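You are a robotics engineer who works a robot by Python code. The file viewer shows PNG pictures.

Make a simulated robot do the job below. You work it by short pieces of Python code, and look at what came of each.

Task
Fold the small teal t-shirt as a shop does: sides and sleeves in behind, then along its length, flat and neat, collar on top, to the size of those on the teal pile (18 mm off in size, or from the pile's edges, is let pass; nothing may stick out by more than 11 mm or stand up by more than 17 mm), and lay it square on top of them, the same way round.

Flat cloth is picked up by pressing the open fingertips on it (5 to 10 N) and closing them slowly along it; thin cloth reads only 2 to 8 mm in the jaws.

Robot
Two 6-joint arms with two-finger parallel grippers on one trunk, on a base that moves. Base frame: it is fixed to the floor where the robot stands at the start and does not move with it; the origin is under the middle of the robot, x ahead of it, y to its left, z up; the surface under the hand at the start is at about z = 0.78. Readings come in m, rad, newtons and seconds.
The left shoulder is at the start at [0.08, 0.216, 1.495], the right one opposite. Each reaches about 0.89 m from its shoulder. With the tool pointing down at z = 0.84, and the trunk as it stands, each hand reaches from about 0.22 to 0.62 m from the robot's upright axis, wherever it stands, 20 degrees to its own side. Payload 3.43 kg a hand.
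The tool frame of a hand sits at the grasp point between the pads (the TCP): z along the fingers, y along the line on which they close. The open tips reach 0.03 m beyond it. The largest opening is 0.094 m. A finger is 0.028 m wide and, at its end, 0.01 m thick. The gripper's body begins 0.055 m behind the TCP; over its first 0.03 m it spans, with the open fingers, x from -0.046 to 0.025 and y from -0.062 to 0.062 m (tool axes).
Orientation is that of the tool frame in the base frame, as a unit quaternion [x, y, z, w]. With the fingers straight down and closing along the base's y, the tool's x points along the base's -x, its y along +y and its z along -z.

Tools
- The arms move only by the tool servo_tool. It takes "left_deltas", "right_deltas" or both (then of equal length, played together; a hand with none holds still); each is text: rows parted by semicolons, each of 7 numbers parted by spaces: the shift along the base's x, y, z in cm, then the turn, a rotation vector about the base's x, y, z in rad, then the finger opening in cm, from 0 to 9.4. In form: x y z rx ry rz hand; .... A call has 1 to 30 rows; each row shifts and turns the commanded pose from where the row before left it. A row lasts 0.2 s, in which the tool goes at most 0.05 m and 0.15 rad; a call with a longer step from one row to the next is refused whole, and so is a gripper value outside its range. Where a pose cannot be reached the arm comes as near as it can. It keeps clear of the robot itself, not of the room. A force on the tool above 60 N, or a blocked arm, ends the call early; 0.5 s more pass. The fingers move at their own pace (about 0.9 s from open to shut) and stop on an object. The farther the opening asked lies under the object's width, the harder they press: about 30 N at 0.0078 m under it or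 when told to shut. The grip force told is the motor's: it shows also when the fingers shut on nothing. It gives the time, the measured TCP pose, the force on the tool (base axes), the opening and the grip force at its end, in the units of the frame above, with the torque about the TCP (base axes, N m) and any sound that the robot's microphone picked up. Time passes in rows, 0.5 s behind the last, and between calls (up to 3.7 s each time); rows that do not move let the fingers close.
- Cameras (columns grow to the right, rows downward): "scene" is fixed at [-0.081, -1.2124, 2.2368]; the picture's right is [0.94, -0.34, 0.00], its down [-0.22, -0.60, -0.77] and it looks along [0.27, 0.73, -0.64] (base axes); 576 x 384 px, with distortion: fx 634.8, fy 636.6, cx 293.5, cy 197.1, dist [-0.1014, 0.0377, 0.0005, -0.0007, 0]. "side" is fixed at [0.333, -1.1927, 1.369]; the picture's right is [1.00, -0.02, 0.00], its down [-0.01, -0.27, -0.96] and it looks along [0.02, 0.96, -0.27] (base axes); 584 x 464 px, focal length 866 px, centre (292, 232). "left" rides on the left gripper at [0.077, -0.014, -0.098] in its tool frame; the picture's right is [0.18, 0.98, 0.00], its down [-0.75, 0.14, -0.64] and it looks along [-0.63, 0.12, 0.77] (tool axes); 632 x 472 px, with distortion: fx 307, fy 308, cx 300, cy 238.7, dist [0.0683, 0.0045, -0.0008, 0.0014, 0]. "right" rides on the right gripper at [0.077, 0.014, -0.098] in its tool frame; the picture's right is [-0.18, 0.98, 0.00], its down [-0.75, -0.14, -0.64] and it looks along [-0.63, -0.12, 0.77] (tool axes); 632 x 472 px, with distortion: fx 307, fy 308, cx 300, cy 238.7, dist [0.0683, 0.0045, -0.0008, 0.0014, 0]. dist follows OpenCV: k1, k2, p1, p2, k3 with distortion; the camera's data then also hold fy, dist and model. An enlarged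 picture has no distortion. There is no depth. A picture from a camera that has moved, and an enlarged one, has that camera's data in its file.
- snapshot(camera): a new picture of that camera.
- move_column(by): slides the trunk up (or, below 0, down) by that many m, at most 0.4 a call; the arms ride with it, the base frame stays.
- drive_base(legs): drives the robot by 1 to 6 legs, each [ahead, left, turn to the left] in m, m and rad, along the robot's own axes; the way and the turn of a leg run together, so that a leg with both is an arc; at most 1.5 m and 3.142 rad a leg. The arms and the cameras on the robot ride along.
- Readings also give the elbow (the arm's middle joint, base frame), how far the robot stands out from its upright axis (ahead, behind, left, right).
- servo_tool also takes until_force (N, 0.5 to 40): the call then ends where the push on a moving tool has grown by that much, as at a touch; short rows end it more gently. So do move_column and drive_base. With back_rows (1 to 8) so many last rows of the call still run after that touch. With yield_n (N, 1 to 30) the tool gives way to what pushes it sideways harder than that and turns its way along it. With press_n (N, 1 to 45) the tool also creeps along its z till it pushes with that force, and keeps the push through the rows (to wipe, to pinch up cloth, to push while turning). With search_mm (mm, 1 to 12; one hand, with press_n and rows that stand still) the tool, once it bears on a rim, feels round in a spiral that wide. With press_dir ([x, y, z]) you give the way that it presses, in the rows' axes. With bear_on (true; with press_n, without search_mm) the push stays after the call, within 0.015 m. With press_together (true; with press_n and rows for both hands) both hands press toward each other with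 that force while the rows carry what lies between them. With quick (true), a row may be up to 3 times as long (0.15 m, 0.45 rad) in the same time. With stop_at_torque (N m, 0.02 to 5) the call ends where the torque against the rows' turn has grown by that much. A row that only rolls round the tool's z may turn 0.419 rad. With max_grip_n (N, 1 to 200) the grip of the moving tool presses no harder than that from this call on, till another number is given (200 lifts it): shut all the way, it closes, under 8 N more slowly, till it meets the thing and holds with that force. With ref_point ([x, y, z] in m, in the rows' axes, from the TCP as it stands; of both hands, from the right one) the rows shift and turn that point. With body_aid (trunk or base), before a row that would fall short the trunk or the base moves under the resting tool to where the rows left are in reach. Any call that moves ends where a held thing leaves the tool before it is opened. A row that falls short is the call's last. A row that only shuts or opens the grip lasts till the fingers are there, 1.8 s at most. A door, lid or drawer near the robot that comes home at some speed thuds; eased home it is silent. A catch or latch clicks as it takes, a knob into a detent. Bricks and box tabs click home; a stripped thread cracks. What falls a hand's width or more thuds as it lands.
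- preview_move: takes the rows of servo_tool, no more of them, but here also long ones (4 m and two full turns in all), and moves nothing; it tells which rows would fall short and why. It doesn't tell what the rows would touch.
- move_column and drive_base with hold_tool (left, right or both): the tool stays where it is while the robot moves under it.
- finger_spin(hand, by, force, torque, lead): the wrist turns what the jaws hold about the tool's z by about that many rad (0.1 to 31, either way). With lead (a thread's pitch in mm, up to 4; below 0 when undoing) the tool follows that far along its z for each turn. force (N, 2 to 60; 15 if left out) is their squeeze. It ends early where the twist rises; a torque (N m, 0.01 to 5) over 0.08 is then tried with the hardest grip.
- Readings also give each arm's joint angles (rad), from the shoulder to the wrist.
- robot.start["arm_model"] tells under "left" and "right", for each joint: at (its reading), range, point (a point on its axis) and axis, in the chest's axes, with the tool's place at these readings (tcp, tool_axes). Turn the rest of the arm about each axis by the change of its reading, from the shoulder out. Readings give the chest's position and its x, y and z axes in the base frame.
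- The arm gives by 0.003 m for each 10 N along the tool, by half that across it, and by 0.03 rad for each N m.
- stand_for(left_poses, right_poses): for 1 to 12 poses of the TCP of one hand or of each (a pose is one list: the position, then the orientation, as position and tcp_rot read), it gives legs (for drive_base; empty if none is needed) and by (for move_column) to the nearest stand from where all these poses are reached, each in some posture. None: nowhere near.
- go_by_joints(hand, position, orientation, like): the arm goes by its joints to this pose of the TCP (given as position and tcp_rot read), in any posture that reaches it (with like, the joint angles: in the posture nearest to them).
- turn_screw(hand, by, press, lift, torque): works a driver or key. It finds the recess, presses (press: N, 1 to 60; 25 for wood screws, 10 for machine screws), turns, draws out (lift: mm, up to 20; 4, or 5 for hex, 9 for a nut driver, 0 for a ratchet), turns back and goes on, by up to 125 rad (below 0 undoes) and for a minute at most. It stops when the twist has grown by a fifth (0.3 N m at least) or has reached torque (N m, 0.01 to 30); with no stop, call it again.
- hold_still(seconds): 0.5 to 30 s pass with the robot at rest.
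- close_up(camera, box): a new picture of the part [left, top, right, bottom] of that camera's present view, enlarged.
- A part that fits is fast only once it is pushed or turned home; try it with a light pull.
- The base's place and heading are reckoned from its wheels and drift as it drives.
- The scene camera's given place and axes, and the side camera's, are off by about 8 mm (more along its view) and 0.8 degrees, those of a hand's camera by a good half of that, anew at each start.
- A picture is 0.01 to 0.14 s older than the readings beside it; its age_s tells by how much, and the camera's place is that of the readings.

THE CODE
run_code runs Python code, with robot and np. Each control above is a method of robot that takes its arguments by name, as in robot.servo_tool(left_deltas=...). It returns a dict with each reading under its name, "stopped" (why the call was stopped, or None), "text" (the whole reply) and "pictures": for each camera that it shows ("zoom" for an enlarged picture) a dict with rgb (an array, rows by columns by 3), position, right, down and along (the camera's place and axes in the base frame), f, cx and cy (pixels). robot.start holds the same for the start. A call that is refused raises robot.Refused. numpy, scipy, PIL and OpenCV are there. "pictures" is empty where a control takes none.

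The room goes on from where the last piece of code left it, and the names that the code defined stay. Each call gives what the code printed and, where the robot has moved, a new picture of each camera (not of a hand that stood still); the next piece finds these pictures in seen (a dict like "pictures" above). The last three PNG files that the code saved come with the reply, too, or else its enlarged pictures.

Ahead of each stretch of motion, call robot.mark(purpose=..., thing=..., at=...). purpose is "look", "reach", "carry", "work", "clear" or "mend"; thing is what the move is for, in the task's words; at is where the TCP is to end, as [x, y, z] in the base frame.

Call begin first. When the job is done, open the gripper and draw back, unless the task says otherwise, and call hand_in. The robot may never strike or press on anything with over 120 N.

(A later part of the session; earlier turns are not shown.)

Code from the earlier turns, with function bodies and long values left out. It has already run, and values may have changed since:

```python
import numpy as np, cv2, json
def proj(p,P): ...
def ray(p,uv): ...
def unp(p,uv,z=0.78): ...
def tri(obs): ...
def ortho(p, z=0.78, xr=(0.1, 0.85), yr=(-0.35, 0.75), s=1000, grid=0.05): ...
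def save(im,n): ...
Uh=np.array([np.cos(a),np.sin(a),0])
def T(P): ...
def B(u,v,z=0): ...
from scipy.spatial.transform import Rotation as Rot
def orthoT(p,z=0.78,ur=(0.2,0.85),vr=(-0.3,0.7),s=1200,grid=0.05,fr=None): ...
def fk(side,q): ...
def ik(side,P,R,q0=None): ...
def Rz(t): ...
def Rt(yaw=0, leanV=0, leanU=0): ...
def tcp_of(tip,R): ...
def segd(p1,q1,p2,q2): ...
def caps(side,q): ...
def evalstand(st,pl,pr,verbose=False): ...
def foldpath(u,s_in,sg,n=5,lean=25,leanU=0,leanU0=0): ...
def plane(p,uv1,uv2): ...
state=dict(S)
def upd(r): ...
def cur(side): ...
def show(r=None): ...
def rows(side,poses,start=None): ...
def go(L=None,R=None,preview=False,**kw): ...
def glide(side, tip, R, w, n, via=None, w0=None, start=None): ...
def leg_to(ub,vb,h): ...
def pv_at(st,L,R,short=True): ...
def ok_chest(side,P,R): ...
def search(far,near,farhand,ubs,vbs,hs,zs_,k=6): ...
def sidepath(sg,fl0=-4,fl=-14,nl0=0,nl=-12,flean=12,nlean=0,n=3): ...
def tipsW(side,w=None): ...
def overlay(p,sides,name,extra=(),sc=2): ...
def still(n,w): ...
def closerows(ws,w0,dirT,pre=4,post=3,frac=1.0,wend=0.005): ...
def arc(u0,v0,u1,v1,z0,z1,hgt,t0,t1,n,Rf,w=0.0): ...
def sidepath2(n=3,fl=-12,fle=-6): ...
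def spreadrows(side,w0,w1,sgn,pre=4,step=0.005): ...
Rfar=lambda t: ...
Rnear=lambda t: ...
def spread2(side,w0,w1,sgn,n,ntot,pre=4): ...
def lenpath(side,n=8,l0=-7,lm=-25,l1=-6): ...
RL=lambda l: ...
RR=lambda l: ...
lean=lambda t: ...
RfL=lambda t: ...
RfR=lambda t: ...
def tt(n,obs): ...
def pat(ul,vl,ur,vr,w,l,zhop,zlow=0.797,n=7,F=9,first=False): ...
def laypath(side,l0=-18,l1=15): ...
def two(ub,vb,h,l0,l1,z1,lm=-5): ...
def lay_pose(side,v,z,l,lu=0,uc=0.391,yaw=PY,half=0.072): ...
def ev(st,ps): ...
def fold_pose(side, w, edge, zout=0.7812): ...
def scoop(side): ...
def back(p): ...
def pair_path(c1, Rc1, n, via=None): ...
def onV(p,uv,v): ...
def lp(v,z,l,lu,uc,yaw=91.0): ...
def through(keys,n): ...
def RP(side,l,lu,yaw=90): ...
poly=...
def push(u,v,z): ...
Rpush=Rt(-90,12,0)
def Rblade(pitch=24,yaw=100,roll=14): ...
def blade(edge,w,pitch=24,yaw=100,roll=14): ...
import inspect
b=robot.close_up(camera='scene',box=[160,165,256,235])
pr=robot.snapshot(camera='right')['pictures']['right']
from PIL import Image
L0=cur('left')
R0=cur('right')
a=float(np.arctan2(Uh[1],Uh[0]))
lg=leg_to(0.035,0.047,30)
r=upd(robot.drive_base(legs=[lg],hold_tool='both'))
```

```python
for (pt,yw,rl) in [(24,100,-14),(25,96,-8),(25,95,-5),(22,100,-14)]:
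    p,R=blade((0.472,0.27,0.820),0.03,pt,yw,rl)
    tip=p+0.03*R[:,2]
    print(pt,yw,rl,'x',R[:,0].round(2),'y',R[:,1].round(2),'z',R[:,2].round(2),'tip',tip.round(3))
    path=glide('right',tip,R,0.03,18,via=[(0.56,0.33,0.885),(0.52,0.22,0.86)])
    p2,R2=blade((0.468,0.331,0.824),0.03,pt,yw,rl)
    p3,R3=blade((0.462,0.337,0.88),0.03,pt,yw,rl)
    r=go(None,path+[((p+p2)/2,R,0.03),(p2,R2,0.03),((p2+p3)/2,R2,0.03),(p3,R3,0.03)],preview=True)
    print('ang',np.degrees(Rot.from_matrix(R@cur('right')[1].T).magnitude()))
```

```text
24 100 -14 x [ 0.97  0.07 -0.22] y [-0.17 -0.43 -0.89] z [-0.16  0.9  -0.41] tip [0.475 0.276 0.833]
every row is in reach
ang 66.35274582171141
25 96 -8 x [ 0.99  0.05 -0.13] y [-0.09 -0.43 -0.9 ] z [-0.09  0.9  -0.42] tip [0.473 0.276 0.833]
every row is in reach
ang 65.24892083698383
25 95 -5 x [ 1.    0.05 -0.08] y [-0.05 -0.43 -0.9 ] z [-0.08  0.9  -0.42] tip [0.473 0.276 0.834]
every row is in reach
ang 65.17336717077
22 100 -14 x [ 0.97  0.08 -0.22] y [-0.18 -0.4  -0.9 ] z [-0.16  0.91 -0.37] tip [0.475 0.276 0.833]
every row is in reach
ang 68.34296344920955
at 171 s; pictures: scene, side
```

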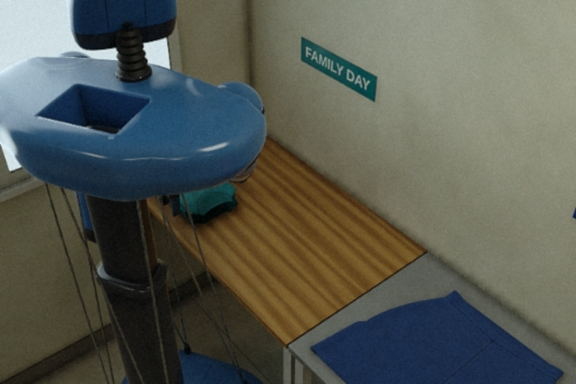

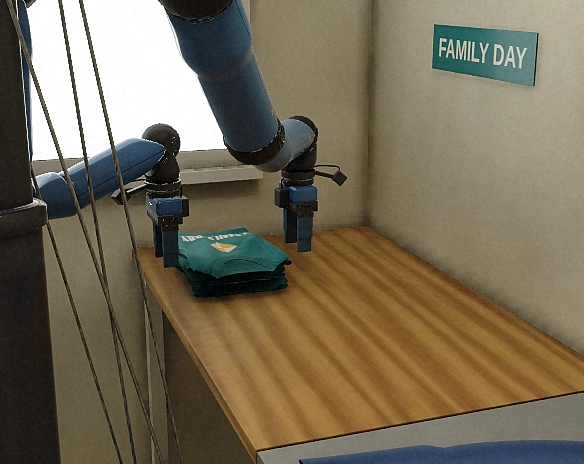

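```python
PT,YW,RL=25,95,-5
p,R=blade((0.472,0.275,0.820),0.03,PT,YW,RL); tip=p+0.03*R[:,2]
N=20
PR=glide('right',tip,R,0.03,16,via=[(0.555,0.32,0.875),(0.52,0.22,0.855)]); PR+= [PR[-1]]*(N-16)
PL=glide('left',(0.535,0.39,0.872),Rpush,0.0,N,via=[(0.24,0.39,0.93),(0.30,0.43,0.93),(0.50,0.41,0.92)])
print(Rpush.round(2))
for l,r_ in zip(PL,PR):
    print((l[0]+0.03*l[1][:,2]).round(3),(r_[0]+0.03*r_[1][:,2]).round(3))
print(evalstand((0.035,0.047,30,1.38),[x[:2] for x in PL],[x[:2] for x in PR],verbose=True))
r=go(PL,PR,preview=True)
```

```text
[[-0.    1.    0.  ]
 [ 0.98  0.   -0.21]
 [-0.21 -0.   -0.98]]
[0.253 0.383 0.854] [0.531 0.376 0.849]
[0.252 0.384 0.864] [0.534 0.367 0.852]
[0.253 0.387 0.875] [0.536 0.355 0.855]
[0.256 0.39  0.885] [0.537 0.342 0.858]
[0.262 0.393 0.895] [0.537 0.328 0.86 ]
[0.272 0.397 0.903] [0.536 0.313 0.86 ]
[0.285 0.401 0.91 ] [0.533 0.298 0.86 ]
[0.302 0.405 0.915] [0.528 0.286 0.859]
[0.323 0.407 0.917] [0.522 0.275 0.856]
[0.347 0.409 0.919] [0.515 0.267 0.853]
[0.373 0.41  0.918] [0.508 0.263 0.85 ]
[0.4   0.41  0.916] [0.5   0.262 0.846]
[0.427 0.409 0.912] [0.492 0.265 0.842]
[0.452 0.407 0.908] [0.484 0.269 0.839]
[0.475 0.404 0.902] [0.478 0.275 0.836]
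[0.495 0.401 0.896] [0.473 0.281 0.834]
[0.511 0.398 0.89 ] [0.473 0.281 0.834]
[0.522 0.395 0.883] [0.473 0.281 0.834]
[0.53  0.392 0.877] [0.473 0.281 0.834]
[0.535 0.39  0.872] [0.473 0.281 0.834]
[-0.11 -0.2   0.    2.11  0.01 -1.91 -0.41] [-0.44  0.65  0.    0.94  0.03 -1.57 -2.21] 0.154 0.0
[-0.1  -0.19  0.    2.14  0.02 -1.94 -0.48] [-0.42  0.59  0.    1.06  0.07 -1.58 -2.24] 0.169 0.0
[-0.08 -0.18  0.    2.16  0.03 -1.97 -0.55] [-0.38  0.52  0.    1.17  0.11 -1.59 -2.26] 0.185 0.0
[-0.07 -0.16  0.    2.17  0.04 -2.01 -0.64] [-0.34  0.45  0.    1.28  0.17 -1.58 -2.3 ] 0.202 0.0
[-0.06 -0.14  0.    2.18  0.06 -2.01 -0.72] [-0.29  0.38  0.    1.38  0.23 -1.57 -2.33] 0.213 0.0053
[-0.05 -0.12  0.    2.18  0.07 -2.01 -0.81] [-0.25  0.31  0.    1.47  0.31 -1.54 -2.37] 0.214 0.0099
[-0.05 -0.09  0.    2.16  0.09 -2.01 -0.9 ] [-0.2   0.24  0.    1.54  0.39 -1.5  -2.42] 0.212 0.0136
[-0.05 -0.04  0.    2.12  0.1  -2.01 -0.98] [-0.14  0.18  0.    1.59  0.47 -1.46 -2.47] 0.209 0.0161
[-0.06  0.02  0.    2.06  0.12 -2.01 -1.06] [-0.1   0.12  0.    1.62  0.56 -1.41 -2.54] 0.204 0.0169
[-0.08  0.09  0.    1.99  0.14 -2.01 -1.14] [-0.06  0.07  0.    1.63  0.66 -1.36 -2.6 ] 0.192 0.0169
[-0.1   0.16  0.    1.89  0.15 -2.01 -1.22] [-0.03  0.03  0.    1.63  0.75 -1.31 -2.68] 0.175 0.0169
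[-0.12  0.24  0.    1.79  0.16 -2.01 -1.3 ] [-0.01 -0.01  0.    1.61  0.85 -1.26 -2.75] 0.158 0.0169
[-0.14  0.32  0.    1.67  0.17 -2.01 -1.37] [ 0.   -0.03  0.    1.58  0.94 -1.21 -2.82] 0.144 0.0169
[-0.16  0.39  0.    1.56  0.18 -1.96 -1.45] [ 0.   -0.04  0.    1.55  1.02 -1.16 -2.89] 0.129 0.0169
[-0.18  0.44  0.    1.45  0.18 -1.92 -1.53] [-0.01 -0.05  0.    1.51  1.09 -1.13 -2.95] 0.117 0.0169
[-0.19  0.5   0.    1.34  0.19 -1.87 -1.6 ] [-0.02 -0.05  0.    1.47  1.16 -1.1  -3.  ] 0.109 0.0169
[-0.2   0.55  0.    1.24  0.19 -1.82 -1.68] [-0.02 -0.05  0.    1.47  1.16 -1.1  -3.  ] 0.107 0.0169
[-0.21  0.58  0.    1.15  0.2  -1.78 -1.74] [-0.02 -0.05  0.    1.47  1.16 -1.1  -3.  ] 0.105 0.0169
[-0.22  0.61  0.    1.08  0.2  -1.75 -1.8 ] [-0.02 -0.05  0.    1.47  1.16 -1.1  -3.  ] 0.103 0.0169
[-0.23  0.63  0.    1.03  0.2  -1.72 -1.84] [-0.02 -0.05  0.    1.47  1.16 -1.1  -3.  ] 0.102 0.0169
(0.0169, np.float64(0.102), np.float64(0.0))
left hand would fall short: row 5, 6, 7, 9 (row 5: joint 5 at its end (1 is at the shoulder); short by 0.008 m and 0.035 rad; no clear posture reaches the last pose from here; it does with the base 0.0 m ahead and -0.1 to the left; it does with the tool turned by [-0.244, -0.454, 0.07] rad about the base axes; with body_aid the robot looks for a place from which the rows are in reach)
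at 171 s; pictures: scene, side
```

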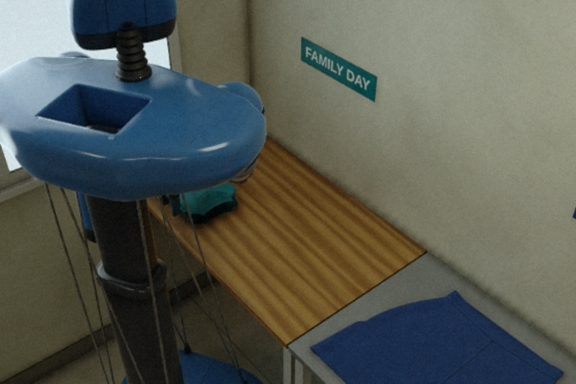

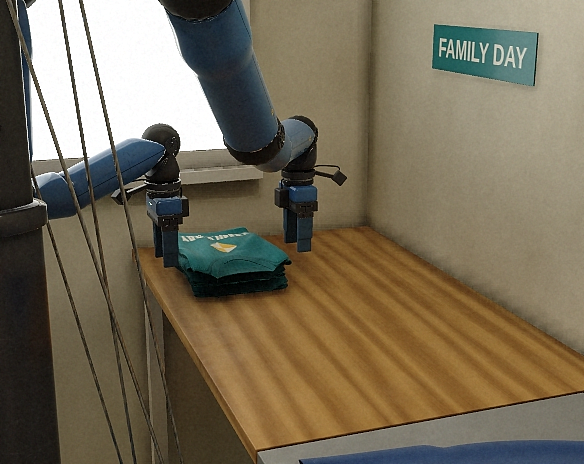

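```python
PT,YW,RL=25,96,-8
p,R=blade((0.472,0.275,0.820),0.03,PT,YW,RL); tip=p+0.03*R[:,2]
PR=glide('right',tip,R,0.03,16,via=[(0.555,0.32,0.875),(0.52,0.22,0.855)]); PR+= [PR[-1]]*(N-16)
PL0=glide('left',(0.535,0.39,0.872),Rpush,0.0,N,via=[(0.235,0.39,0.915),(0.30,0.43,0.885),(0.50,0.41,0.895)])
PL=[]
for i,(p_,R_,w_) in enumerate(PL0):
    t=(i+1)/N; tp=p_+0.03*R_[:,2]
    Rn=Rot.from_rotvec([0,np.radians(-12*np.sin(np.pi*t)),0]).as_matrix()@R_
    PL.append((tcp_of(tp,Rn),Rn,max(0,0.06*(1-t*1.6))))
print([tuple((l[0]+0.03*l[1][:,2]).round(3)[[0,2]]) for l in PL])
print(evalstand((0.035,0.047,30,1.38),[x[:2] for x in PL],[x[:2] for x in PR]))
r=go(PL,PR,preview=True)
```

```text
[(np.float64(0.252), np.float64(0.852)), (np.float64(0.251), np.float64(0.86)), (np.float64(0.252), np.float64(0.868)), (np.float64(0.254), np.float64(0.875)), (np.float64(0.26), np.float64(0.881)), (np.float64(0.27), np.float64(0.886)), (np.float64(0.283), np.float64(0.889)), (np.float64(0.3), np.float64(0.891)), (np.float64(0.321), np.float64(0.892)), (np.float64(0.346), np.float64(0.892)), (np.float64(0.372), np.float64(0.891)), (np.float64(0.399), np.float64(0.89)), (np.float64(0.426), np.float64(0.888)), (np.float64(0.452), np.float64(0.887)), (np.float64(0.475), np.float64(0.885)), (np.float64(0.495), np.float64(0.882)), (np.float64(0.511), np.float64(0.88)), (np.float64(0.522), np.float64(0.877)), (np.float64(0.53), np.float64(0.874)), (np.float64(0.535), np.float64(0.872))]
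(0.0, np.float64(0.101), np.float64(0.05))
every row is in reach
at 171 s; pictures: scene, side
```

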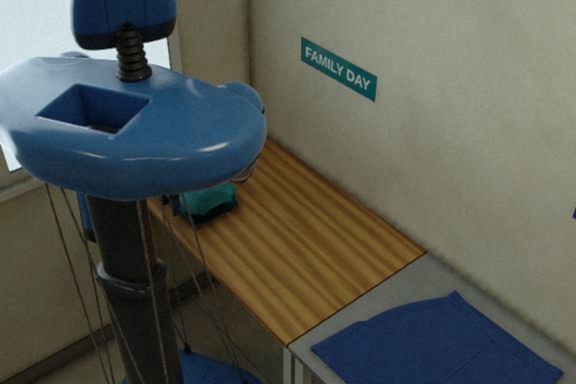

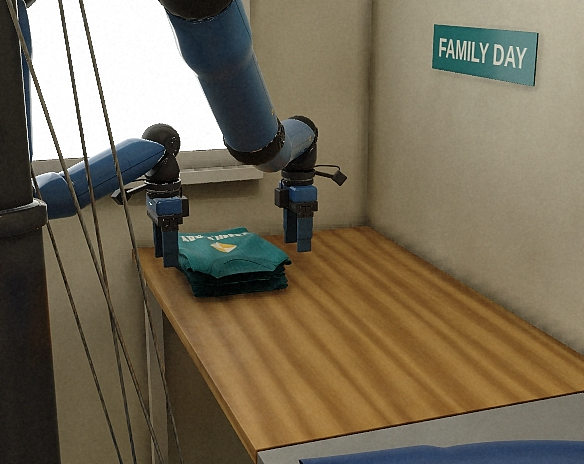

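```python
robot.mark(purpose='mend',thing='small teal t-shirt',at=list(B(*PR[-1][0])))
r=go(PL,PR)
za=robot.close_up(camera='side',box=[160,200,330,315])
```

```text
stopped: None
left tip [0.5346 0.3902 0.8722] z [ 0.003 -0.209 -0.978] y [1.    0.001 0.003] F [0.9 0.9 0.6] w 0.0 g 23.3
right tip [0.4731 0.2818 0.8335] z [-0.095  0.902 -0.422] y [-0.092 -0.43  -0.898] F [ 0.8 -4.4  0.2] w 0.0308 g 0.0
base [0.0181, 0.0496, 0.852] chest [0.0189, 0.0536, 1.3801] t 175.1
at 175 s; pictures: scene, right, left, side, 464_zoom.png
```

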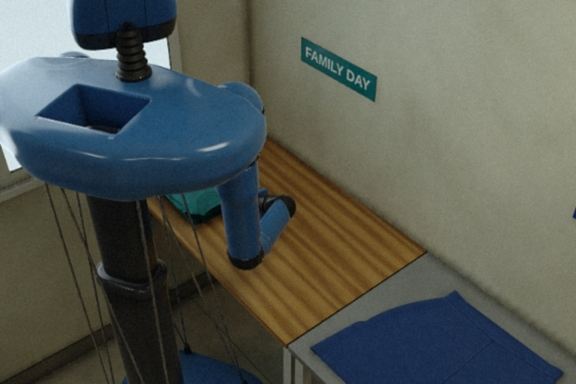

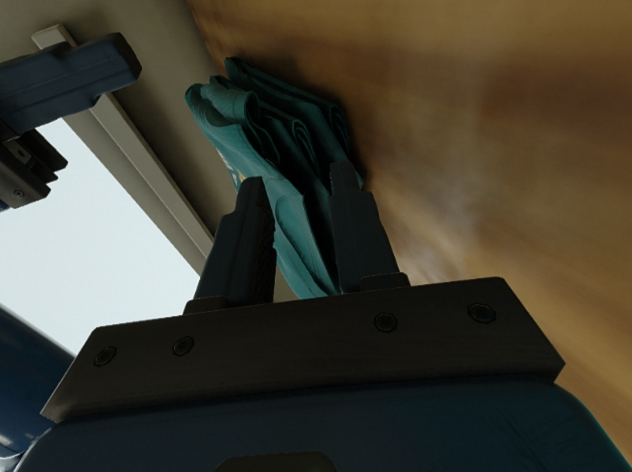

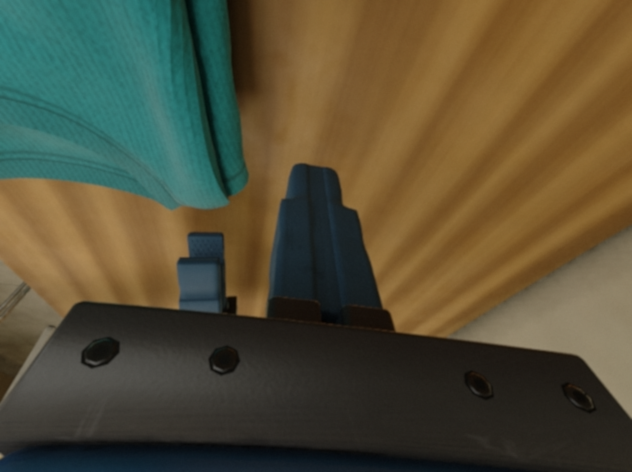

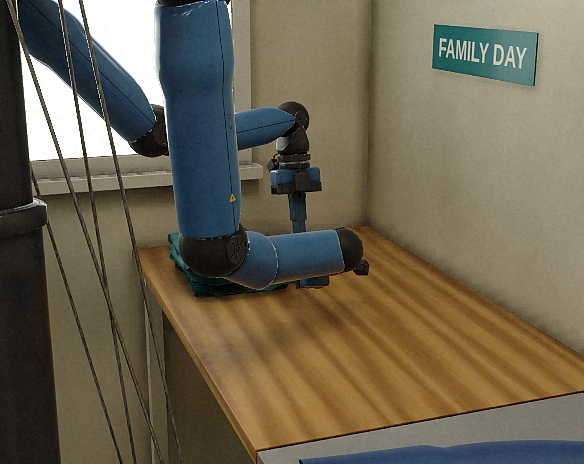

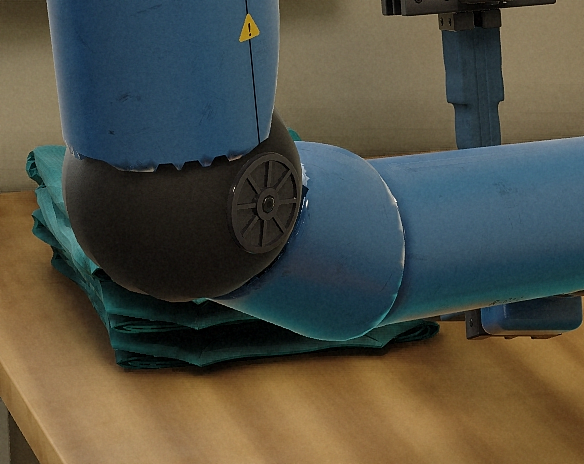

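```python
zr=robot.close_up(camera='right',box=[170,40,390,260])['pictures']['zoom']
zl=robot.close_up(camera='left',box=[100,60,330,290])['pictures']['zoom']
def gam(p,name,g=0.6,s=1.5):
    im=(255*(p['rgb']/255.)**g).astype(np.uint8); I=Image.fromarray(im); I=I.resize((int(I.width*s),int(I.height*s)),Image.LANCZOS); I.save(name); print(name,I.size)
gam(zr,'a.png'); gam(zl,'b.png',0.8)
```

```text
a.png (948, 708)
b.png (948, 708)
at 175 s; pictures: a.png, b.png
```

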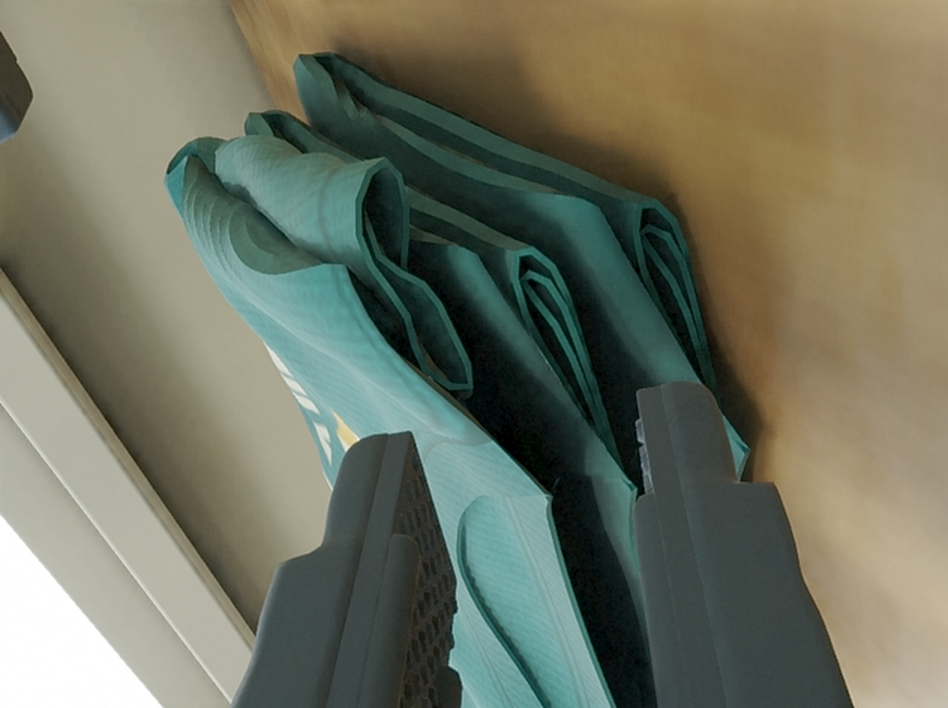

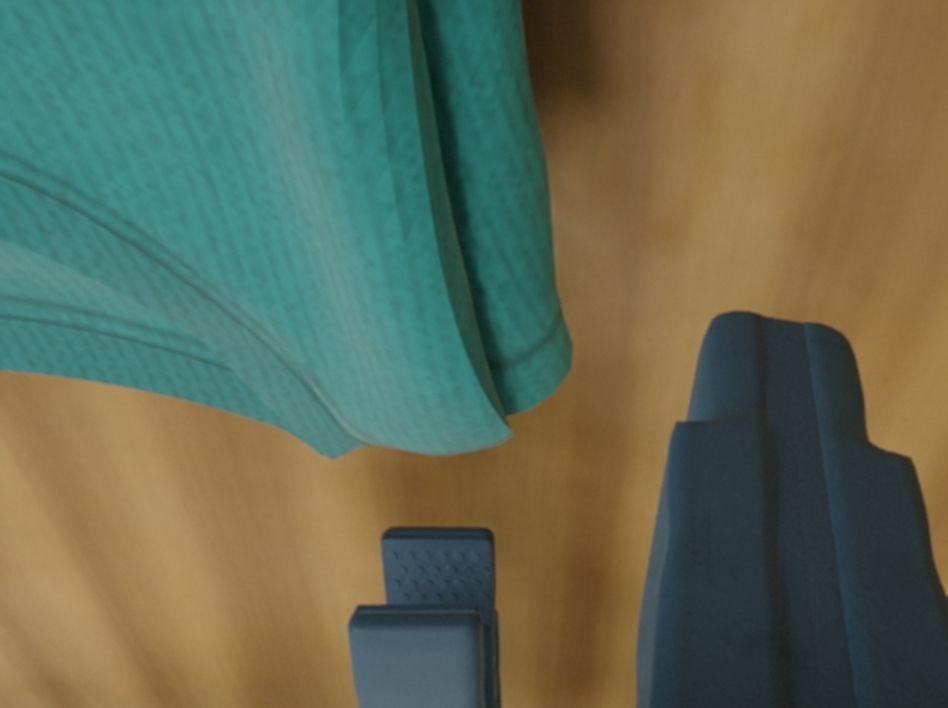

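```python
zr2=robot.close_up(camera='right',box=[240,75,340,205])['pictures']['zoom']
gam(zr2,'a.png',0.5,1.8)
print(zr2['rgb'].shape, zr['rgb'].shape)
f=lambda x,y:(x/1.5,y/1.5)
tt('shoulder corner',[(zr,f(345,265)),(zl,f(512,433))])
tt('collar tip',[(zr,f(550,497)),(zl,f(335,458))])
tt('collar/shoulder',[(zr,f(495,440)),(zl,f(362,443))])
tt('hem nose',[(zr,f(380,160)),(zl,f(571,360))])
for v in (0.31,0.32,0.33,0.34,0.35): print('flap end',v,onV(zr,f(467,388),v).round(4),'pile shoulder',onV(zr,f(475,255),v).round(4))
print('fing lower inner corner', [onV(zr,f(638,390),v).round(4) for v in (0.275,)])
p,R=cur('right'); tip=p+0.03*R[:,2]; e=tip+R[:,1]*0.0154+R[:,0]*0.011; print(e, proj(zr,B(*e))*1.5)
print(T(zr['position']))
```

```text
a.png (1137, 849)
(472, 632, 3) (472, 632, 3)
shoulder corner [0.4942 0.3379 0.8371] [0.0027 0.0027]
collar tip [0.4516 0.3073 0.8246] [0.0016 0.0016]
collar/shoulder [0.4602 0.3183 0.8281] [0.0013 0.0013]
hem nose [0.5039 0.3482 0.8228] [0.0027 0.0027]
flap end 0.31 [0.4757 0.31   0.8321] pile shoulder [0.4951 0.31   0.8235]
flap end 0.32 [0.47   0.32   0.8298] pile shoulder [0.4907 0.32   0.8207]
flap end 0.33 [0.4643 0.33   0.8276] pile shoulder [0.4863 0.33   0.8178]
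flap end 0.34 [0.4586 0.34   0.8253] pile shoulder [0.482 0.34  0.815]
flap end 0.35 [0.4529 0.35   0.823 ] pile shoulder [0.4776 0.35   0.8121]
fing lower inner corner [array([0.4833, 0.275 , 0.8178])]
[0.4826 0.2756 0.8183] [633.6929 394.8261]
[0.5594 0.1632 0.8654]
at 175 s; pictures: a.png
```

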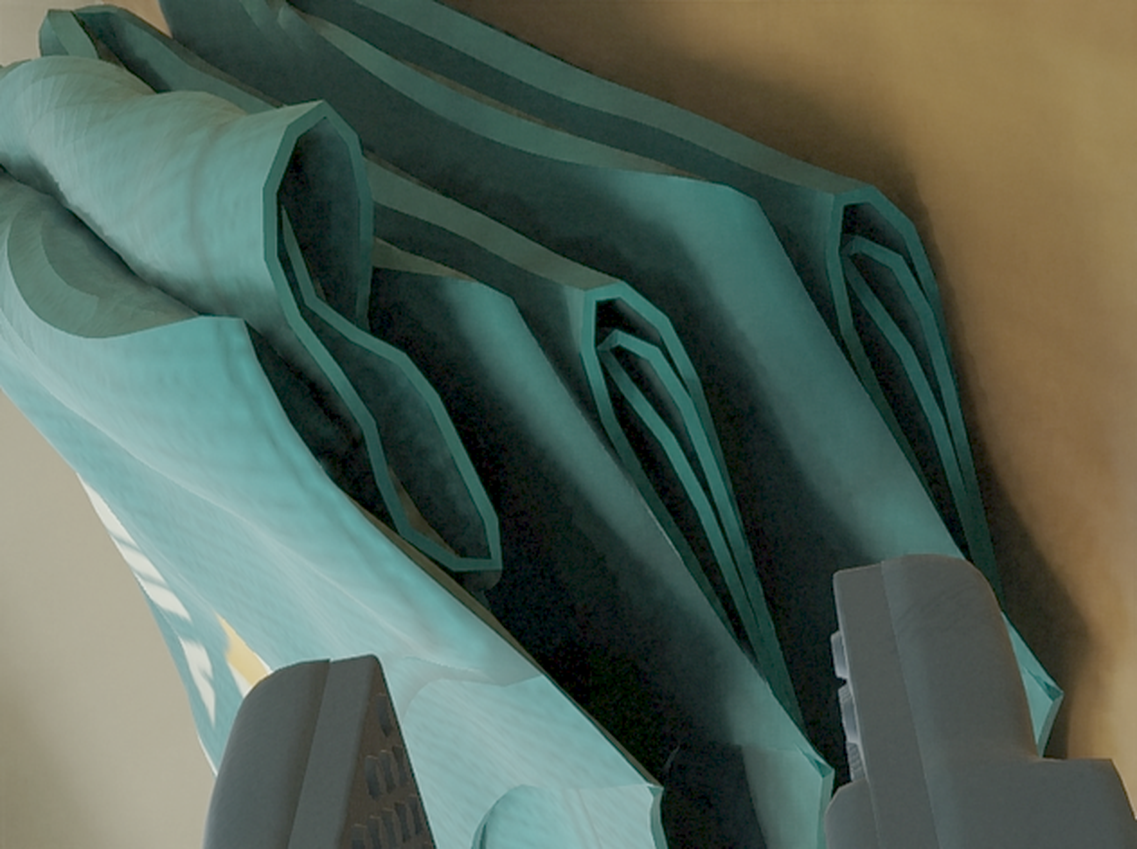

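```python
print('cal',proj(zl,B(0.472,0.2756,0.820))*1.5)
robot.mark(purpose='mend',thing='small teal t-shirt',at=list(B(*blade((0.463,0.328,0.820),0.03,PT,YW,RL)[0])))
E=[(0.469,0.288,0.8195),(0.466,0.299,0.819),(0.4645,0.309,0.819),(0.4635,0.319,0.819),(0.463,0.328,0.8195)]
PR=[blade(e,0.03,PT,YW,RL)+(0.03,) for e in E]
r=go(None,PR,until_force=8)
zr3=robot.close_up(camera='right',box=[170,40,390,260])['pictures']['zoom']
zl3=robot.close_up(camera='left',box=[100,60,330,290])['pictures']['zoom']
gam(zr3,'a.png',0.55); gam(zl3,'b.png',0.8)
```

```text
cal [429.9328 539.864 ]
stopped: None
left tip [0.5346 0.3901 0.872 ] z [ 0.003 -0.209 -0.978] y [1.    0.001 0.003] F [1.1 0.7 0.4] w 0.0 g 23.3
right tip [0.4648 0.3342 0.833 ] z [-0.096  0.902 -0.422] y [-0.093 -0.43  -0.898] F [ 1.2 -5.3  1.4] w 0.0308 g 0.0
base [0.0181, 0.0496, 0.852] chest [0.0192, 0.0534, 1.3801] t 177.7
a.png (948, 708)
b.png (948, 708)
at 178 s; pictures: scene, right, side, a.png, b.png
```

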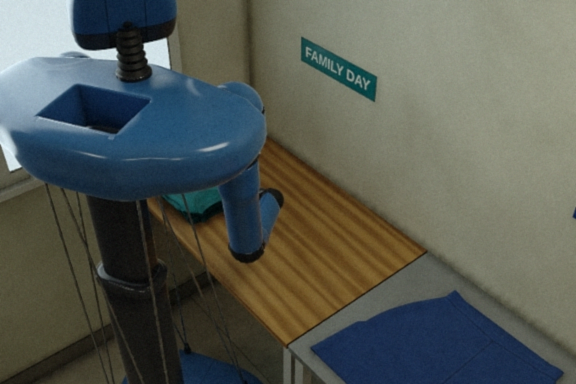

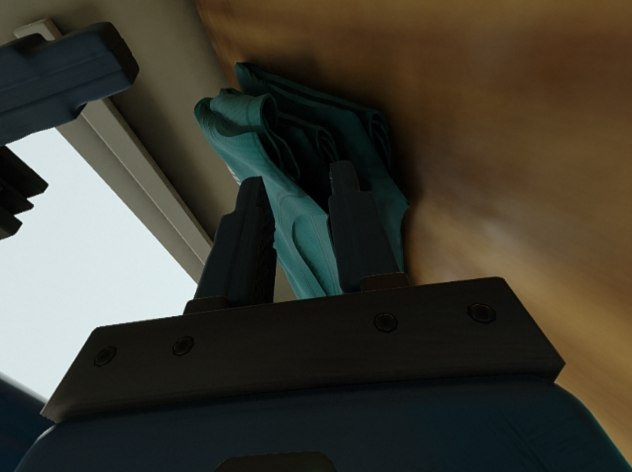

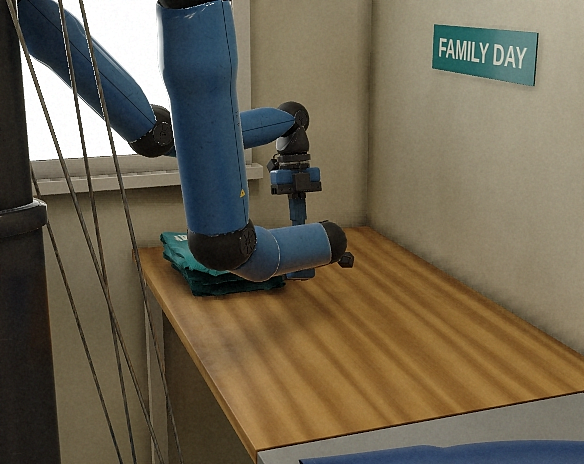

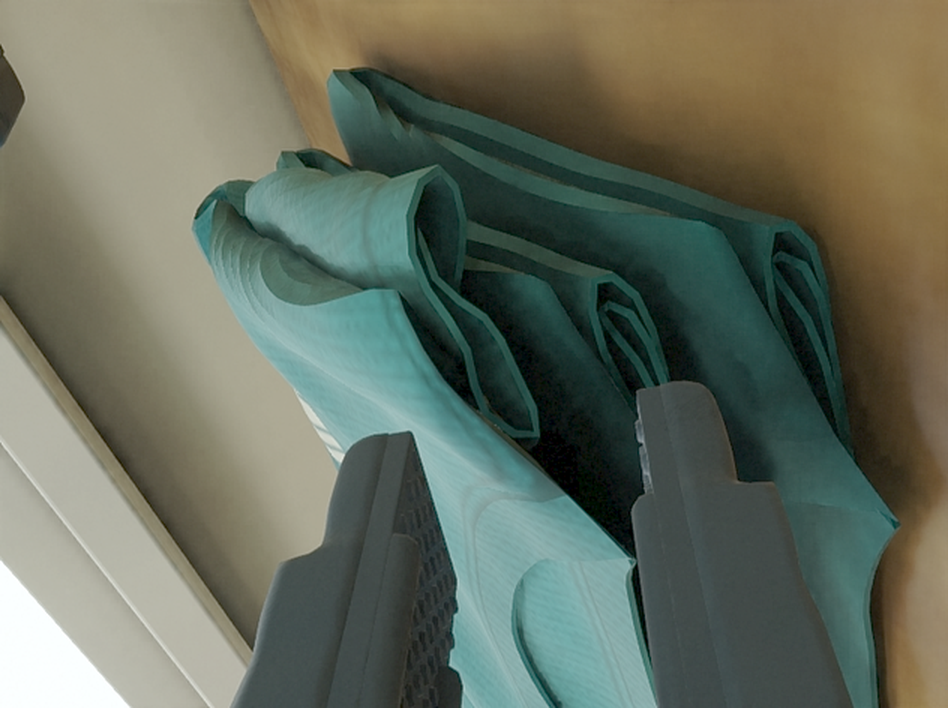

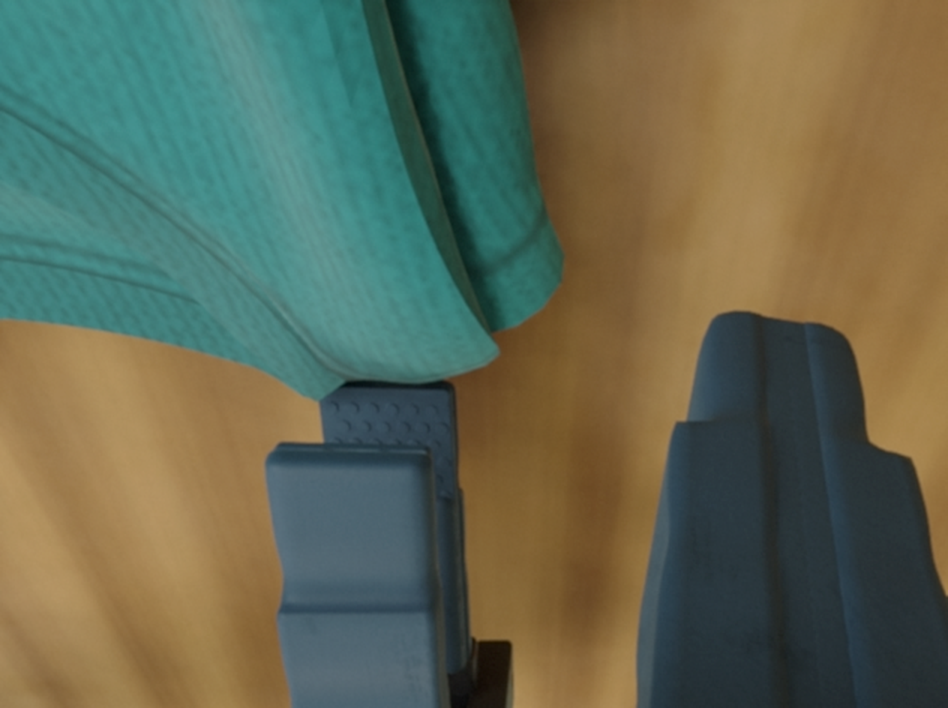

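```python
tt('shoulder corner',[(zr3,f(396,290)),(zl3,f(498,352))])
tt('collar tip',[(zr3,f(632,560)),(zl3,f(320,400))])
tt('collar/shoulder',[(zr3,f(565,495)),(zl3,f(350,380))])
tt('hem nose',[(zr3,f(437,167)),(zl3,f(563,272))])
tt('pile shoulder (static)',[(zr3,f(545,285)),(zr,f(475,255))])
tt('pile hem nose (static)',[(zr3,f(607,272)),(zr,f(530,248))])
tt('pile low collar tip(static)',[(zr3,f(899,525)),(zr,f(748,450))])
for v in (0.34,0.35,0.36,0.37): print('flap end',v,onV(zr3,f(537,437),v).round(4))
zs=robot.close_up(camera='side',box=[150,215,300,315])['pictures']['zoom']; gam(zs,'a.png',0.8)
pl=robot.snapshot(camera='left')['pictures']['left']; gam(pl,'b.png',0.8)
zc=robot.close_up(camera='scene',box=[150,165,246,235])['pictures']['zoom']; gam(zc,'c.png',0.7)
```

```text
shoulder corner [0.4915 0.3591 0.8362] [0.0026 0.0026]
collar tip [0.4511 0.3263 0.8247] [0.0016 0.0016]
collar/shoulder [0.4597 0.3373 0.8281] [0.0018 0.0018]
hem nose [0.5012 0.3696 0.8217] [0.0028 0.0028]
pile shoulder (static) [0.4373 0.442  0.786 ] [0.0001 0.0001]
pile hem nose (static) [0.4296 0.4472 0.7673] [0.0004 0.0004]
pile low collar tip(static) [0.4101 0.3394 0.7664] [0.0005 0.0005]
flap end 0.34 [0.4678 0.34   0.8295]
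flap end 0.35 [0.4611 0.35   0.8267]
flap end 0.36 [0.4544 0.36   0.8238]
flap end 0.37 [0.4476 0.37   0.821 ]
a.png (876, 696)
b.png (948, 708)
c.png (864, 576)
at 178 s; pictures: a.png, b.png, c.png
```

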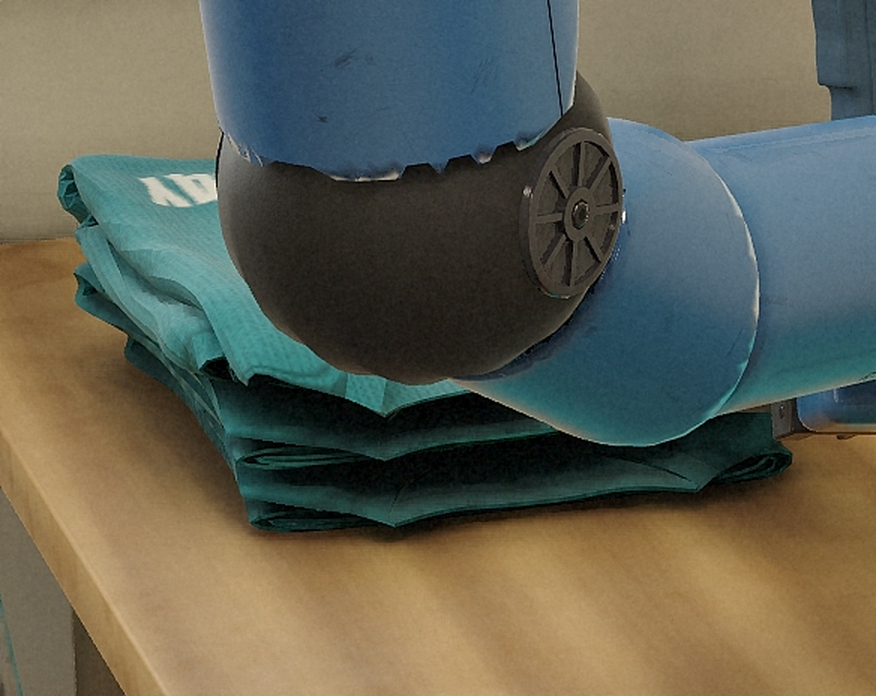

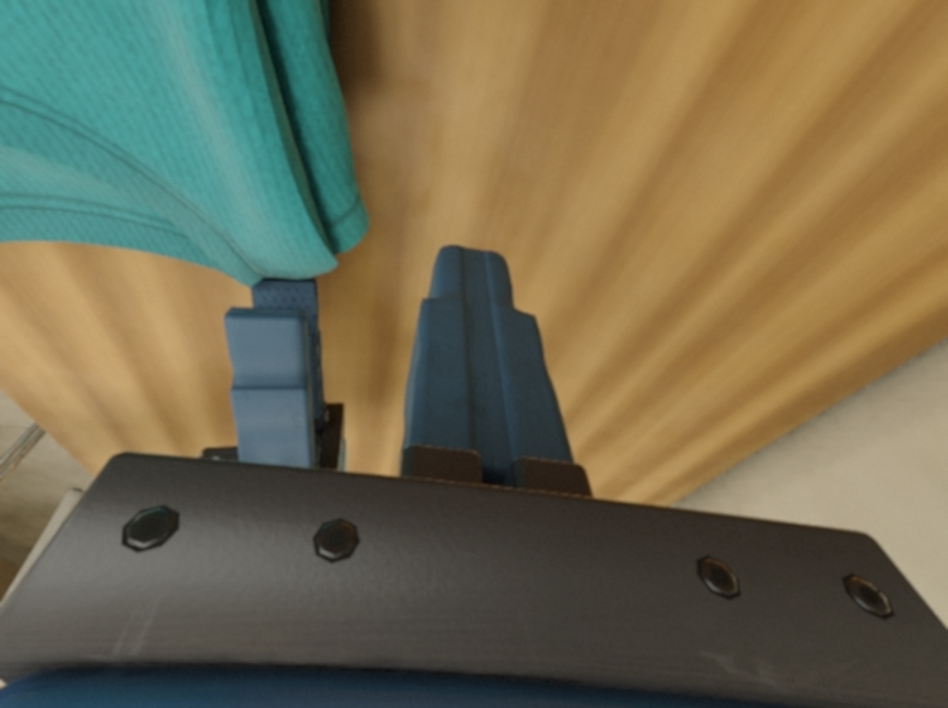

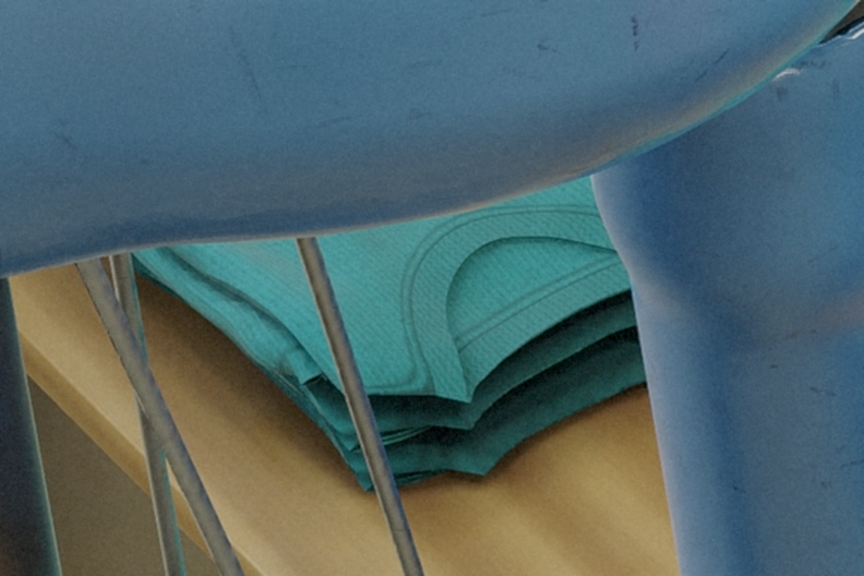

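```python
zA=za['pictures']['zoom']
zB=robot.close_up(camera='side',box=[160,200,330,315])['pictures']['zoom']
im=np.concatenate([zA['rgb'][120:400],zB['rgb'][120:400]],0)
im=(255*(im/255.)**0.7).astype(np.uint8)
Image.fromarray(im).resize((584*2,560*2),Image.LANCZOS).save('a.png')
for n,P in dict(nose=(0.487,0.345,0.803),tip=(0.444,0.305,0.786)).items(): print(n,proj(zr,B(*P))*1.5,proj(zr3,B(*P))*1.5)
for z in (0.783,0.786,0.789):
    print(z,'low collar tip',T(unp(zr,f(748,450),z)).round(4),T(unp(zr3,f(899,525),z)).round(4))
for z in (0.786,0.790):
    print(z,'low nose',T(unp(zr,f(655,200),z)).round(4),T(unp(zr3,f(787,220),z)).round(4))
for z in (0.804,0.808):
    print(z,'up nose',T(unp(zr,f(530,248),z)).round(4),T(unp(zr3,f(607,272),z)).round(4))
```

```text
nose [512.3903 193.5316] [645.388  226.9903]
tip [744.5935 428.4936] [942.519  529.6619]
0.783 low collar tip [0.4344 0.3104 0.783 ] [0.4347 0.3182 0.783 ]
0.786 low collar tip [0.4389 0.305  0.786 ] [0.4389 0.3145 0.786 ]
0.789 low collar tip [0.4435 0.2997 0.789 ] [0.4432 0.3107 0.789 ]
0.786 low nose [0.4838 0.3227 0.786 ] [0.4829 0.3356 0.786 ]
0.79 low nose [0.4876 0.3147 0.79  ] [0.4863 0.3296 0.79  ]
0.804 up nose [0.4778 0.3413 0.804 ] [0.4757 0.36   0.804 ]
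0.808 up nose [0.4831 0.3297 0.808 ] [0.4807 0.3505 0.808 ]
at 178 s; pictures: a.png
```

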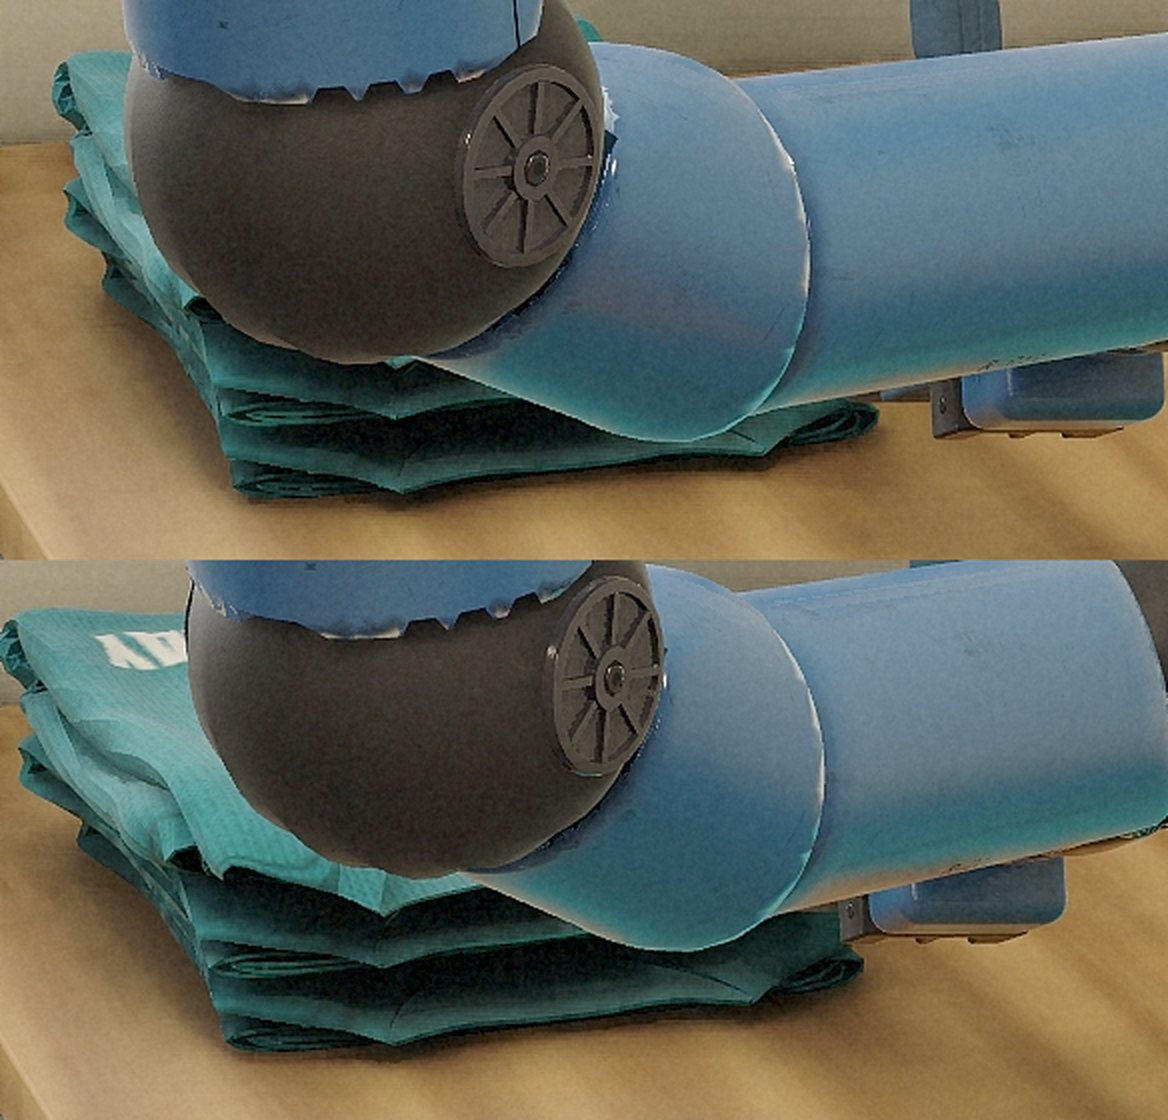

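```python
robot.mark(purpose='mend',thing='small teal t-shirt',at=list(B(*push(0.488,0.397,0.829)[0])))
Lp=[(0.533,0.392,0.860),(0.530,0.394,0.842),(0.526,0.396,0.824),(0.519,0.397,0.812),(0.512,0.397,0.812),(0.508,0.397,0.815),(0.504,0.397,0.819),(0.500,0.397,0.823),(0.496,0.397,0.827),(0.492,0.397,0.829),(0.488,0.397,0.829)]
PL=[push(*x)+(0.0,) for x in Lp]
E=[(0.464,0.324,0.8195),(0.467,0.321,0.824),(0.471,0.321,0.830),(0.474,0.322,0.8345)]; E+=[E[-1]]*(len(Lp)-len(E))
PR=[blade(e,0.03,PT,YW,RL)+(0.03,) for e in E]
r=go(PL,PR,preview=True)
if 'every row' in r['text']:
    r=go(PL,PR)
    zr4=robot.close_up(camera='right',box=[170,40,390,260])['pictures']['zoom']
    zl4=robot.close_up(camera='left',box=[150,60,380,290])['pictures']['zoom']
    gam(zr4,'a.png',0.55); gam(zl4,'b.png',0.8)
```

```text
every row is in reach
stopped: None
left tip [0.4881 0.3965 0.8289] z [ 0.003 -0.209 -0.978] y [1.    0.001 0.003] F [ 0.2  0.6 -1.4] w 0.0 g 24.1
right tip [0.4752 0.3287 0.8477] z [-0.095  0.902 -0.422] y [-0.092 -0.43  -0.898] F [ 2.7 -3.2 -0.2] w 0.0308 g 0.1
base [0.0181, 0.0496, 0.852] chest [0.019, 0.0536, 1.3801] t 180.2
a.png (948, 708)
b.png (948, 708)
at 180 s; pictures: scene, right, left, side, a.png, b.png
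```

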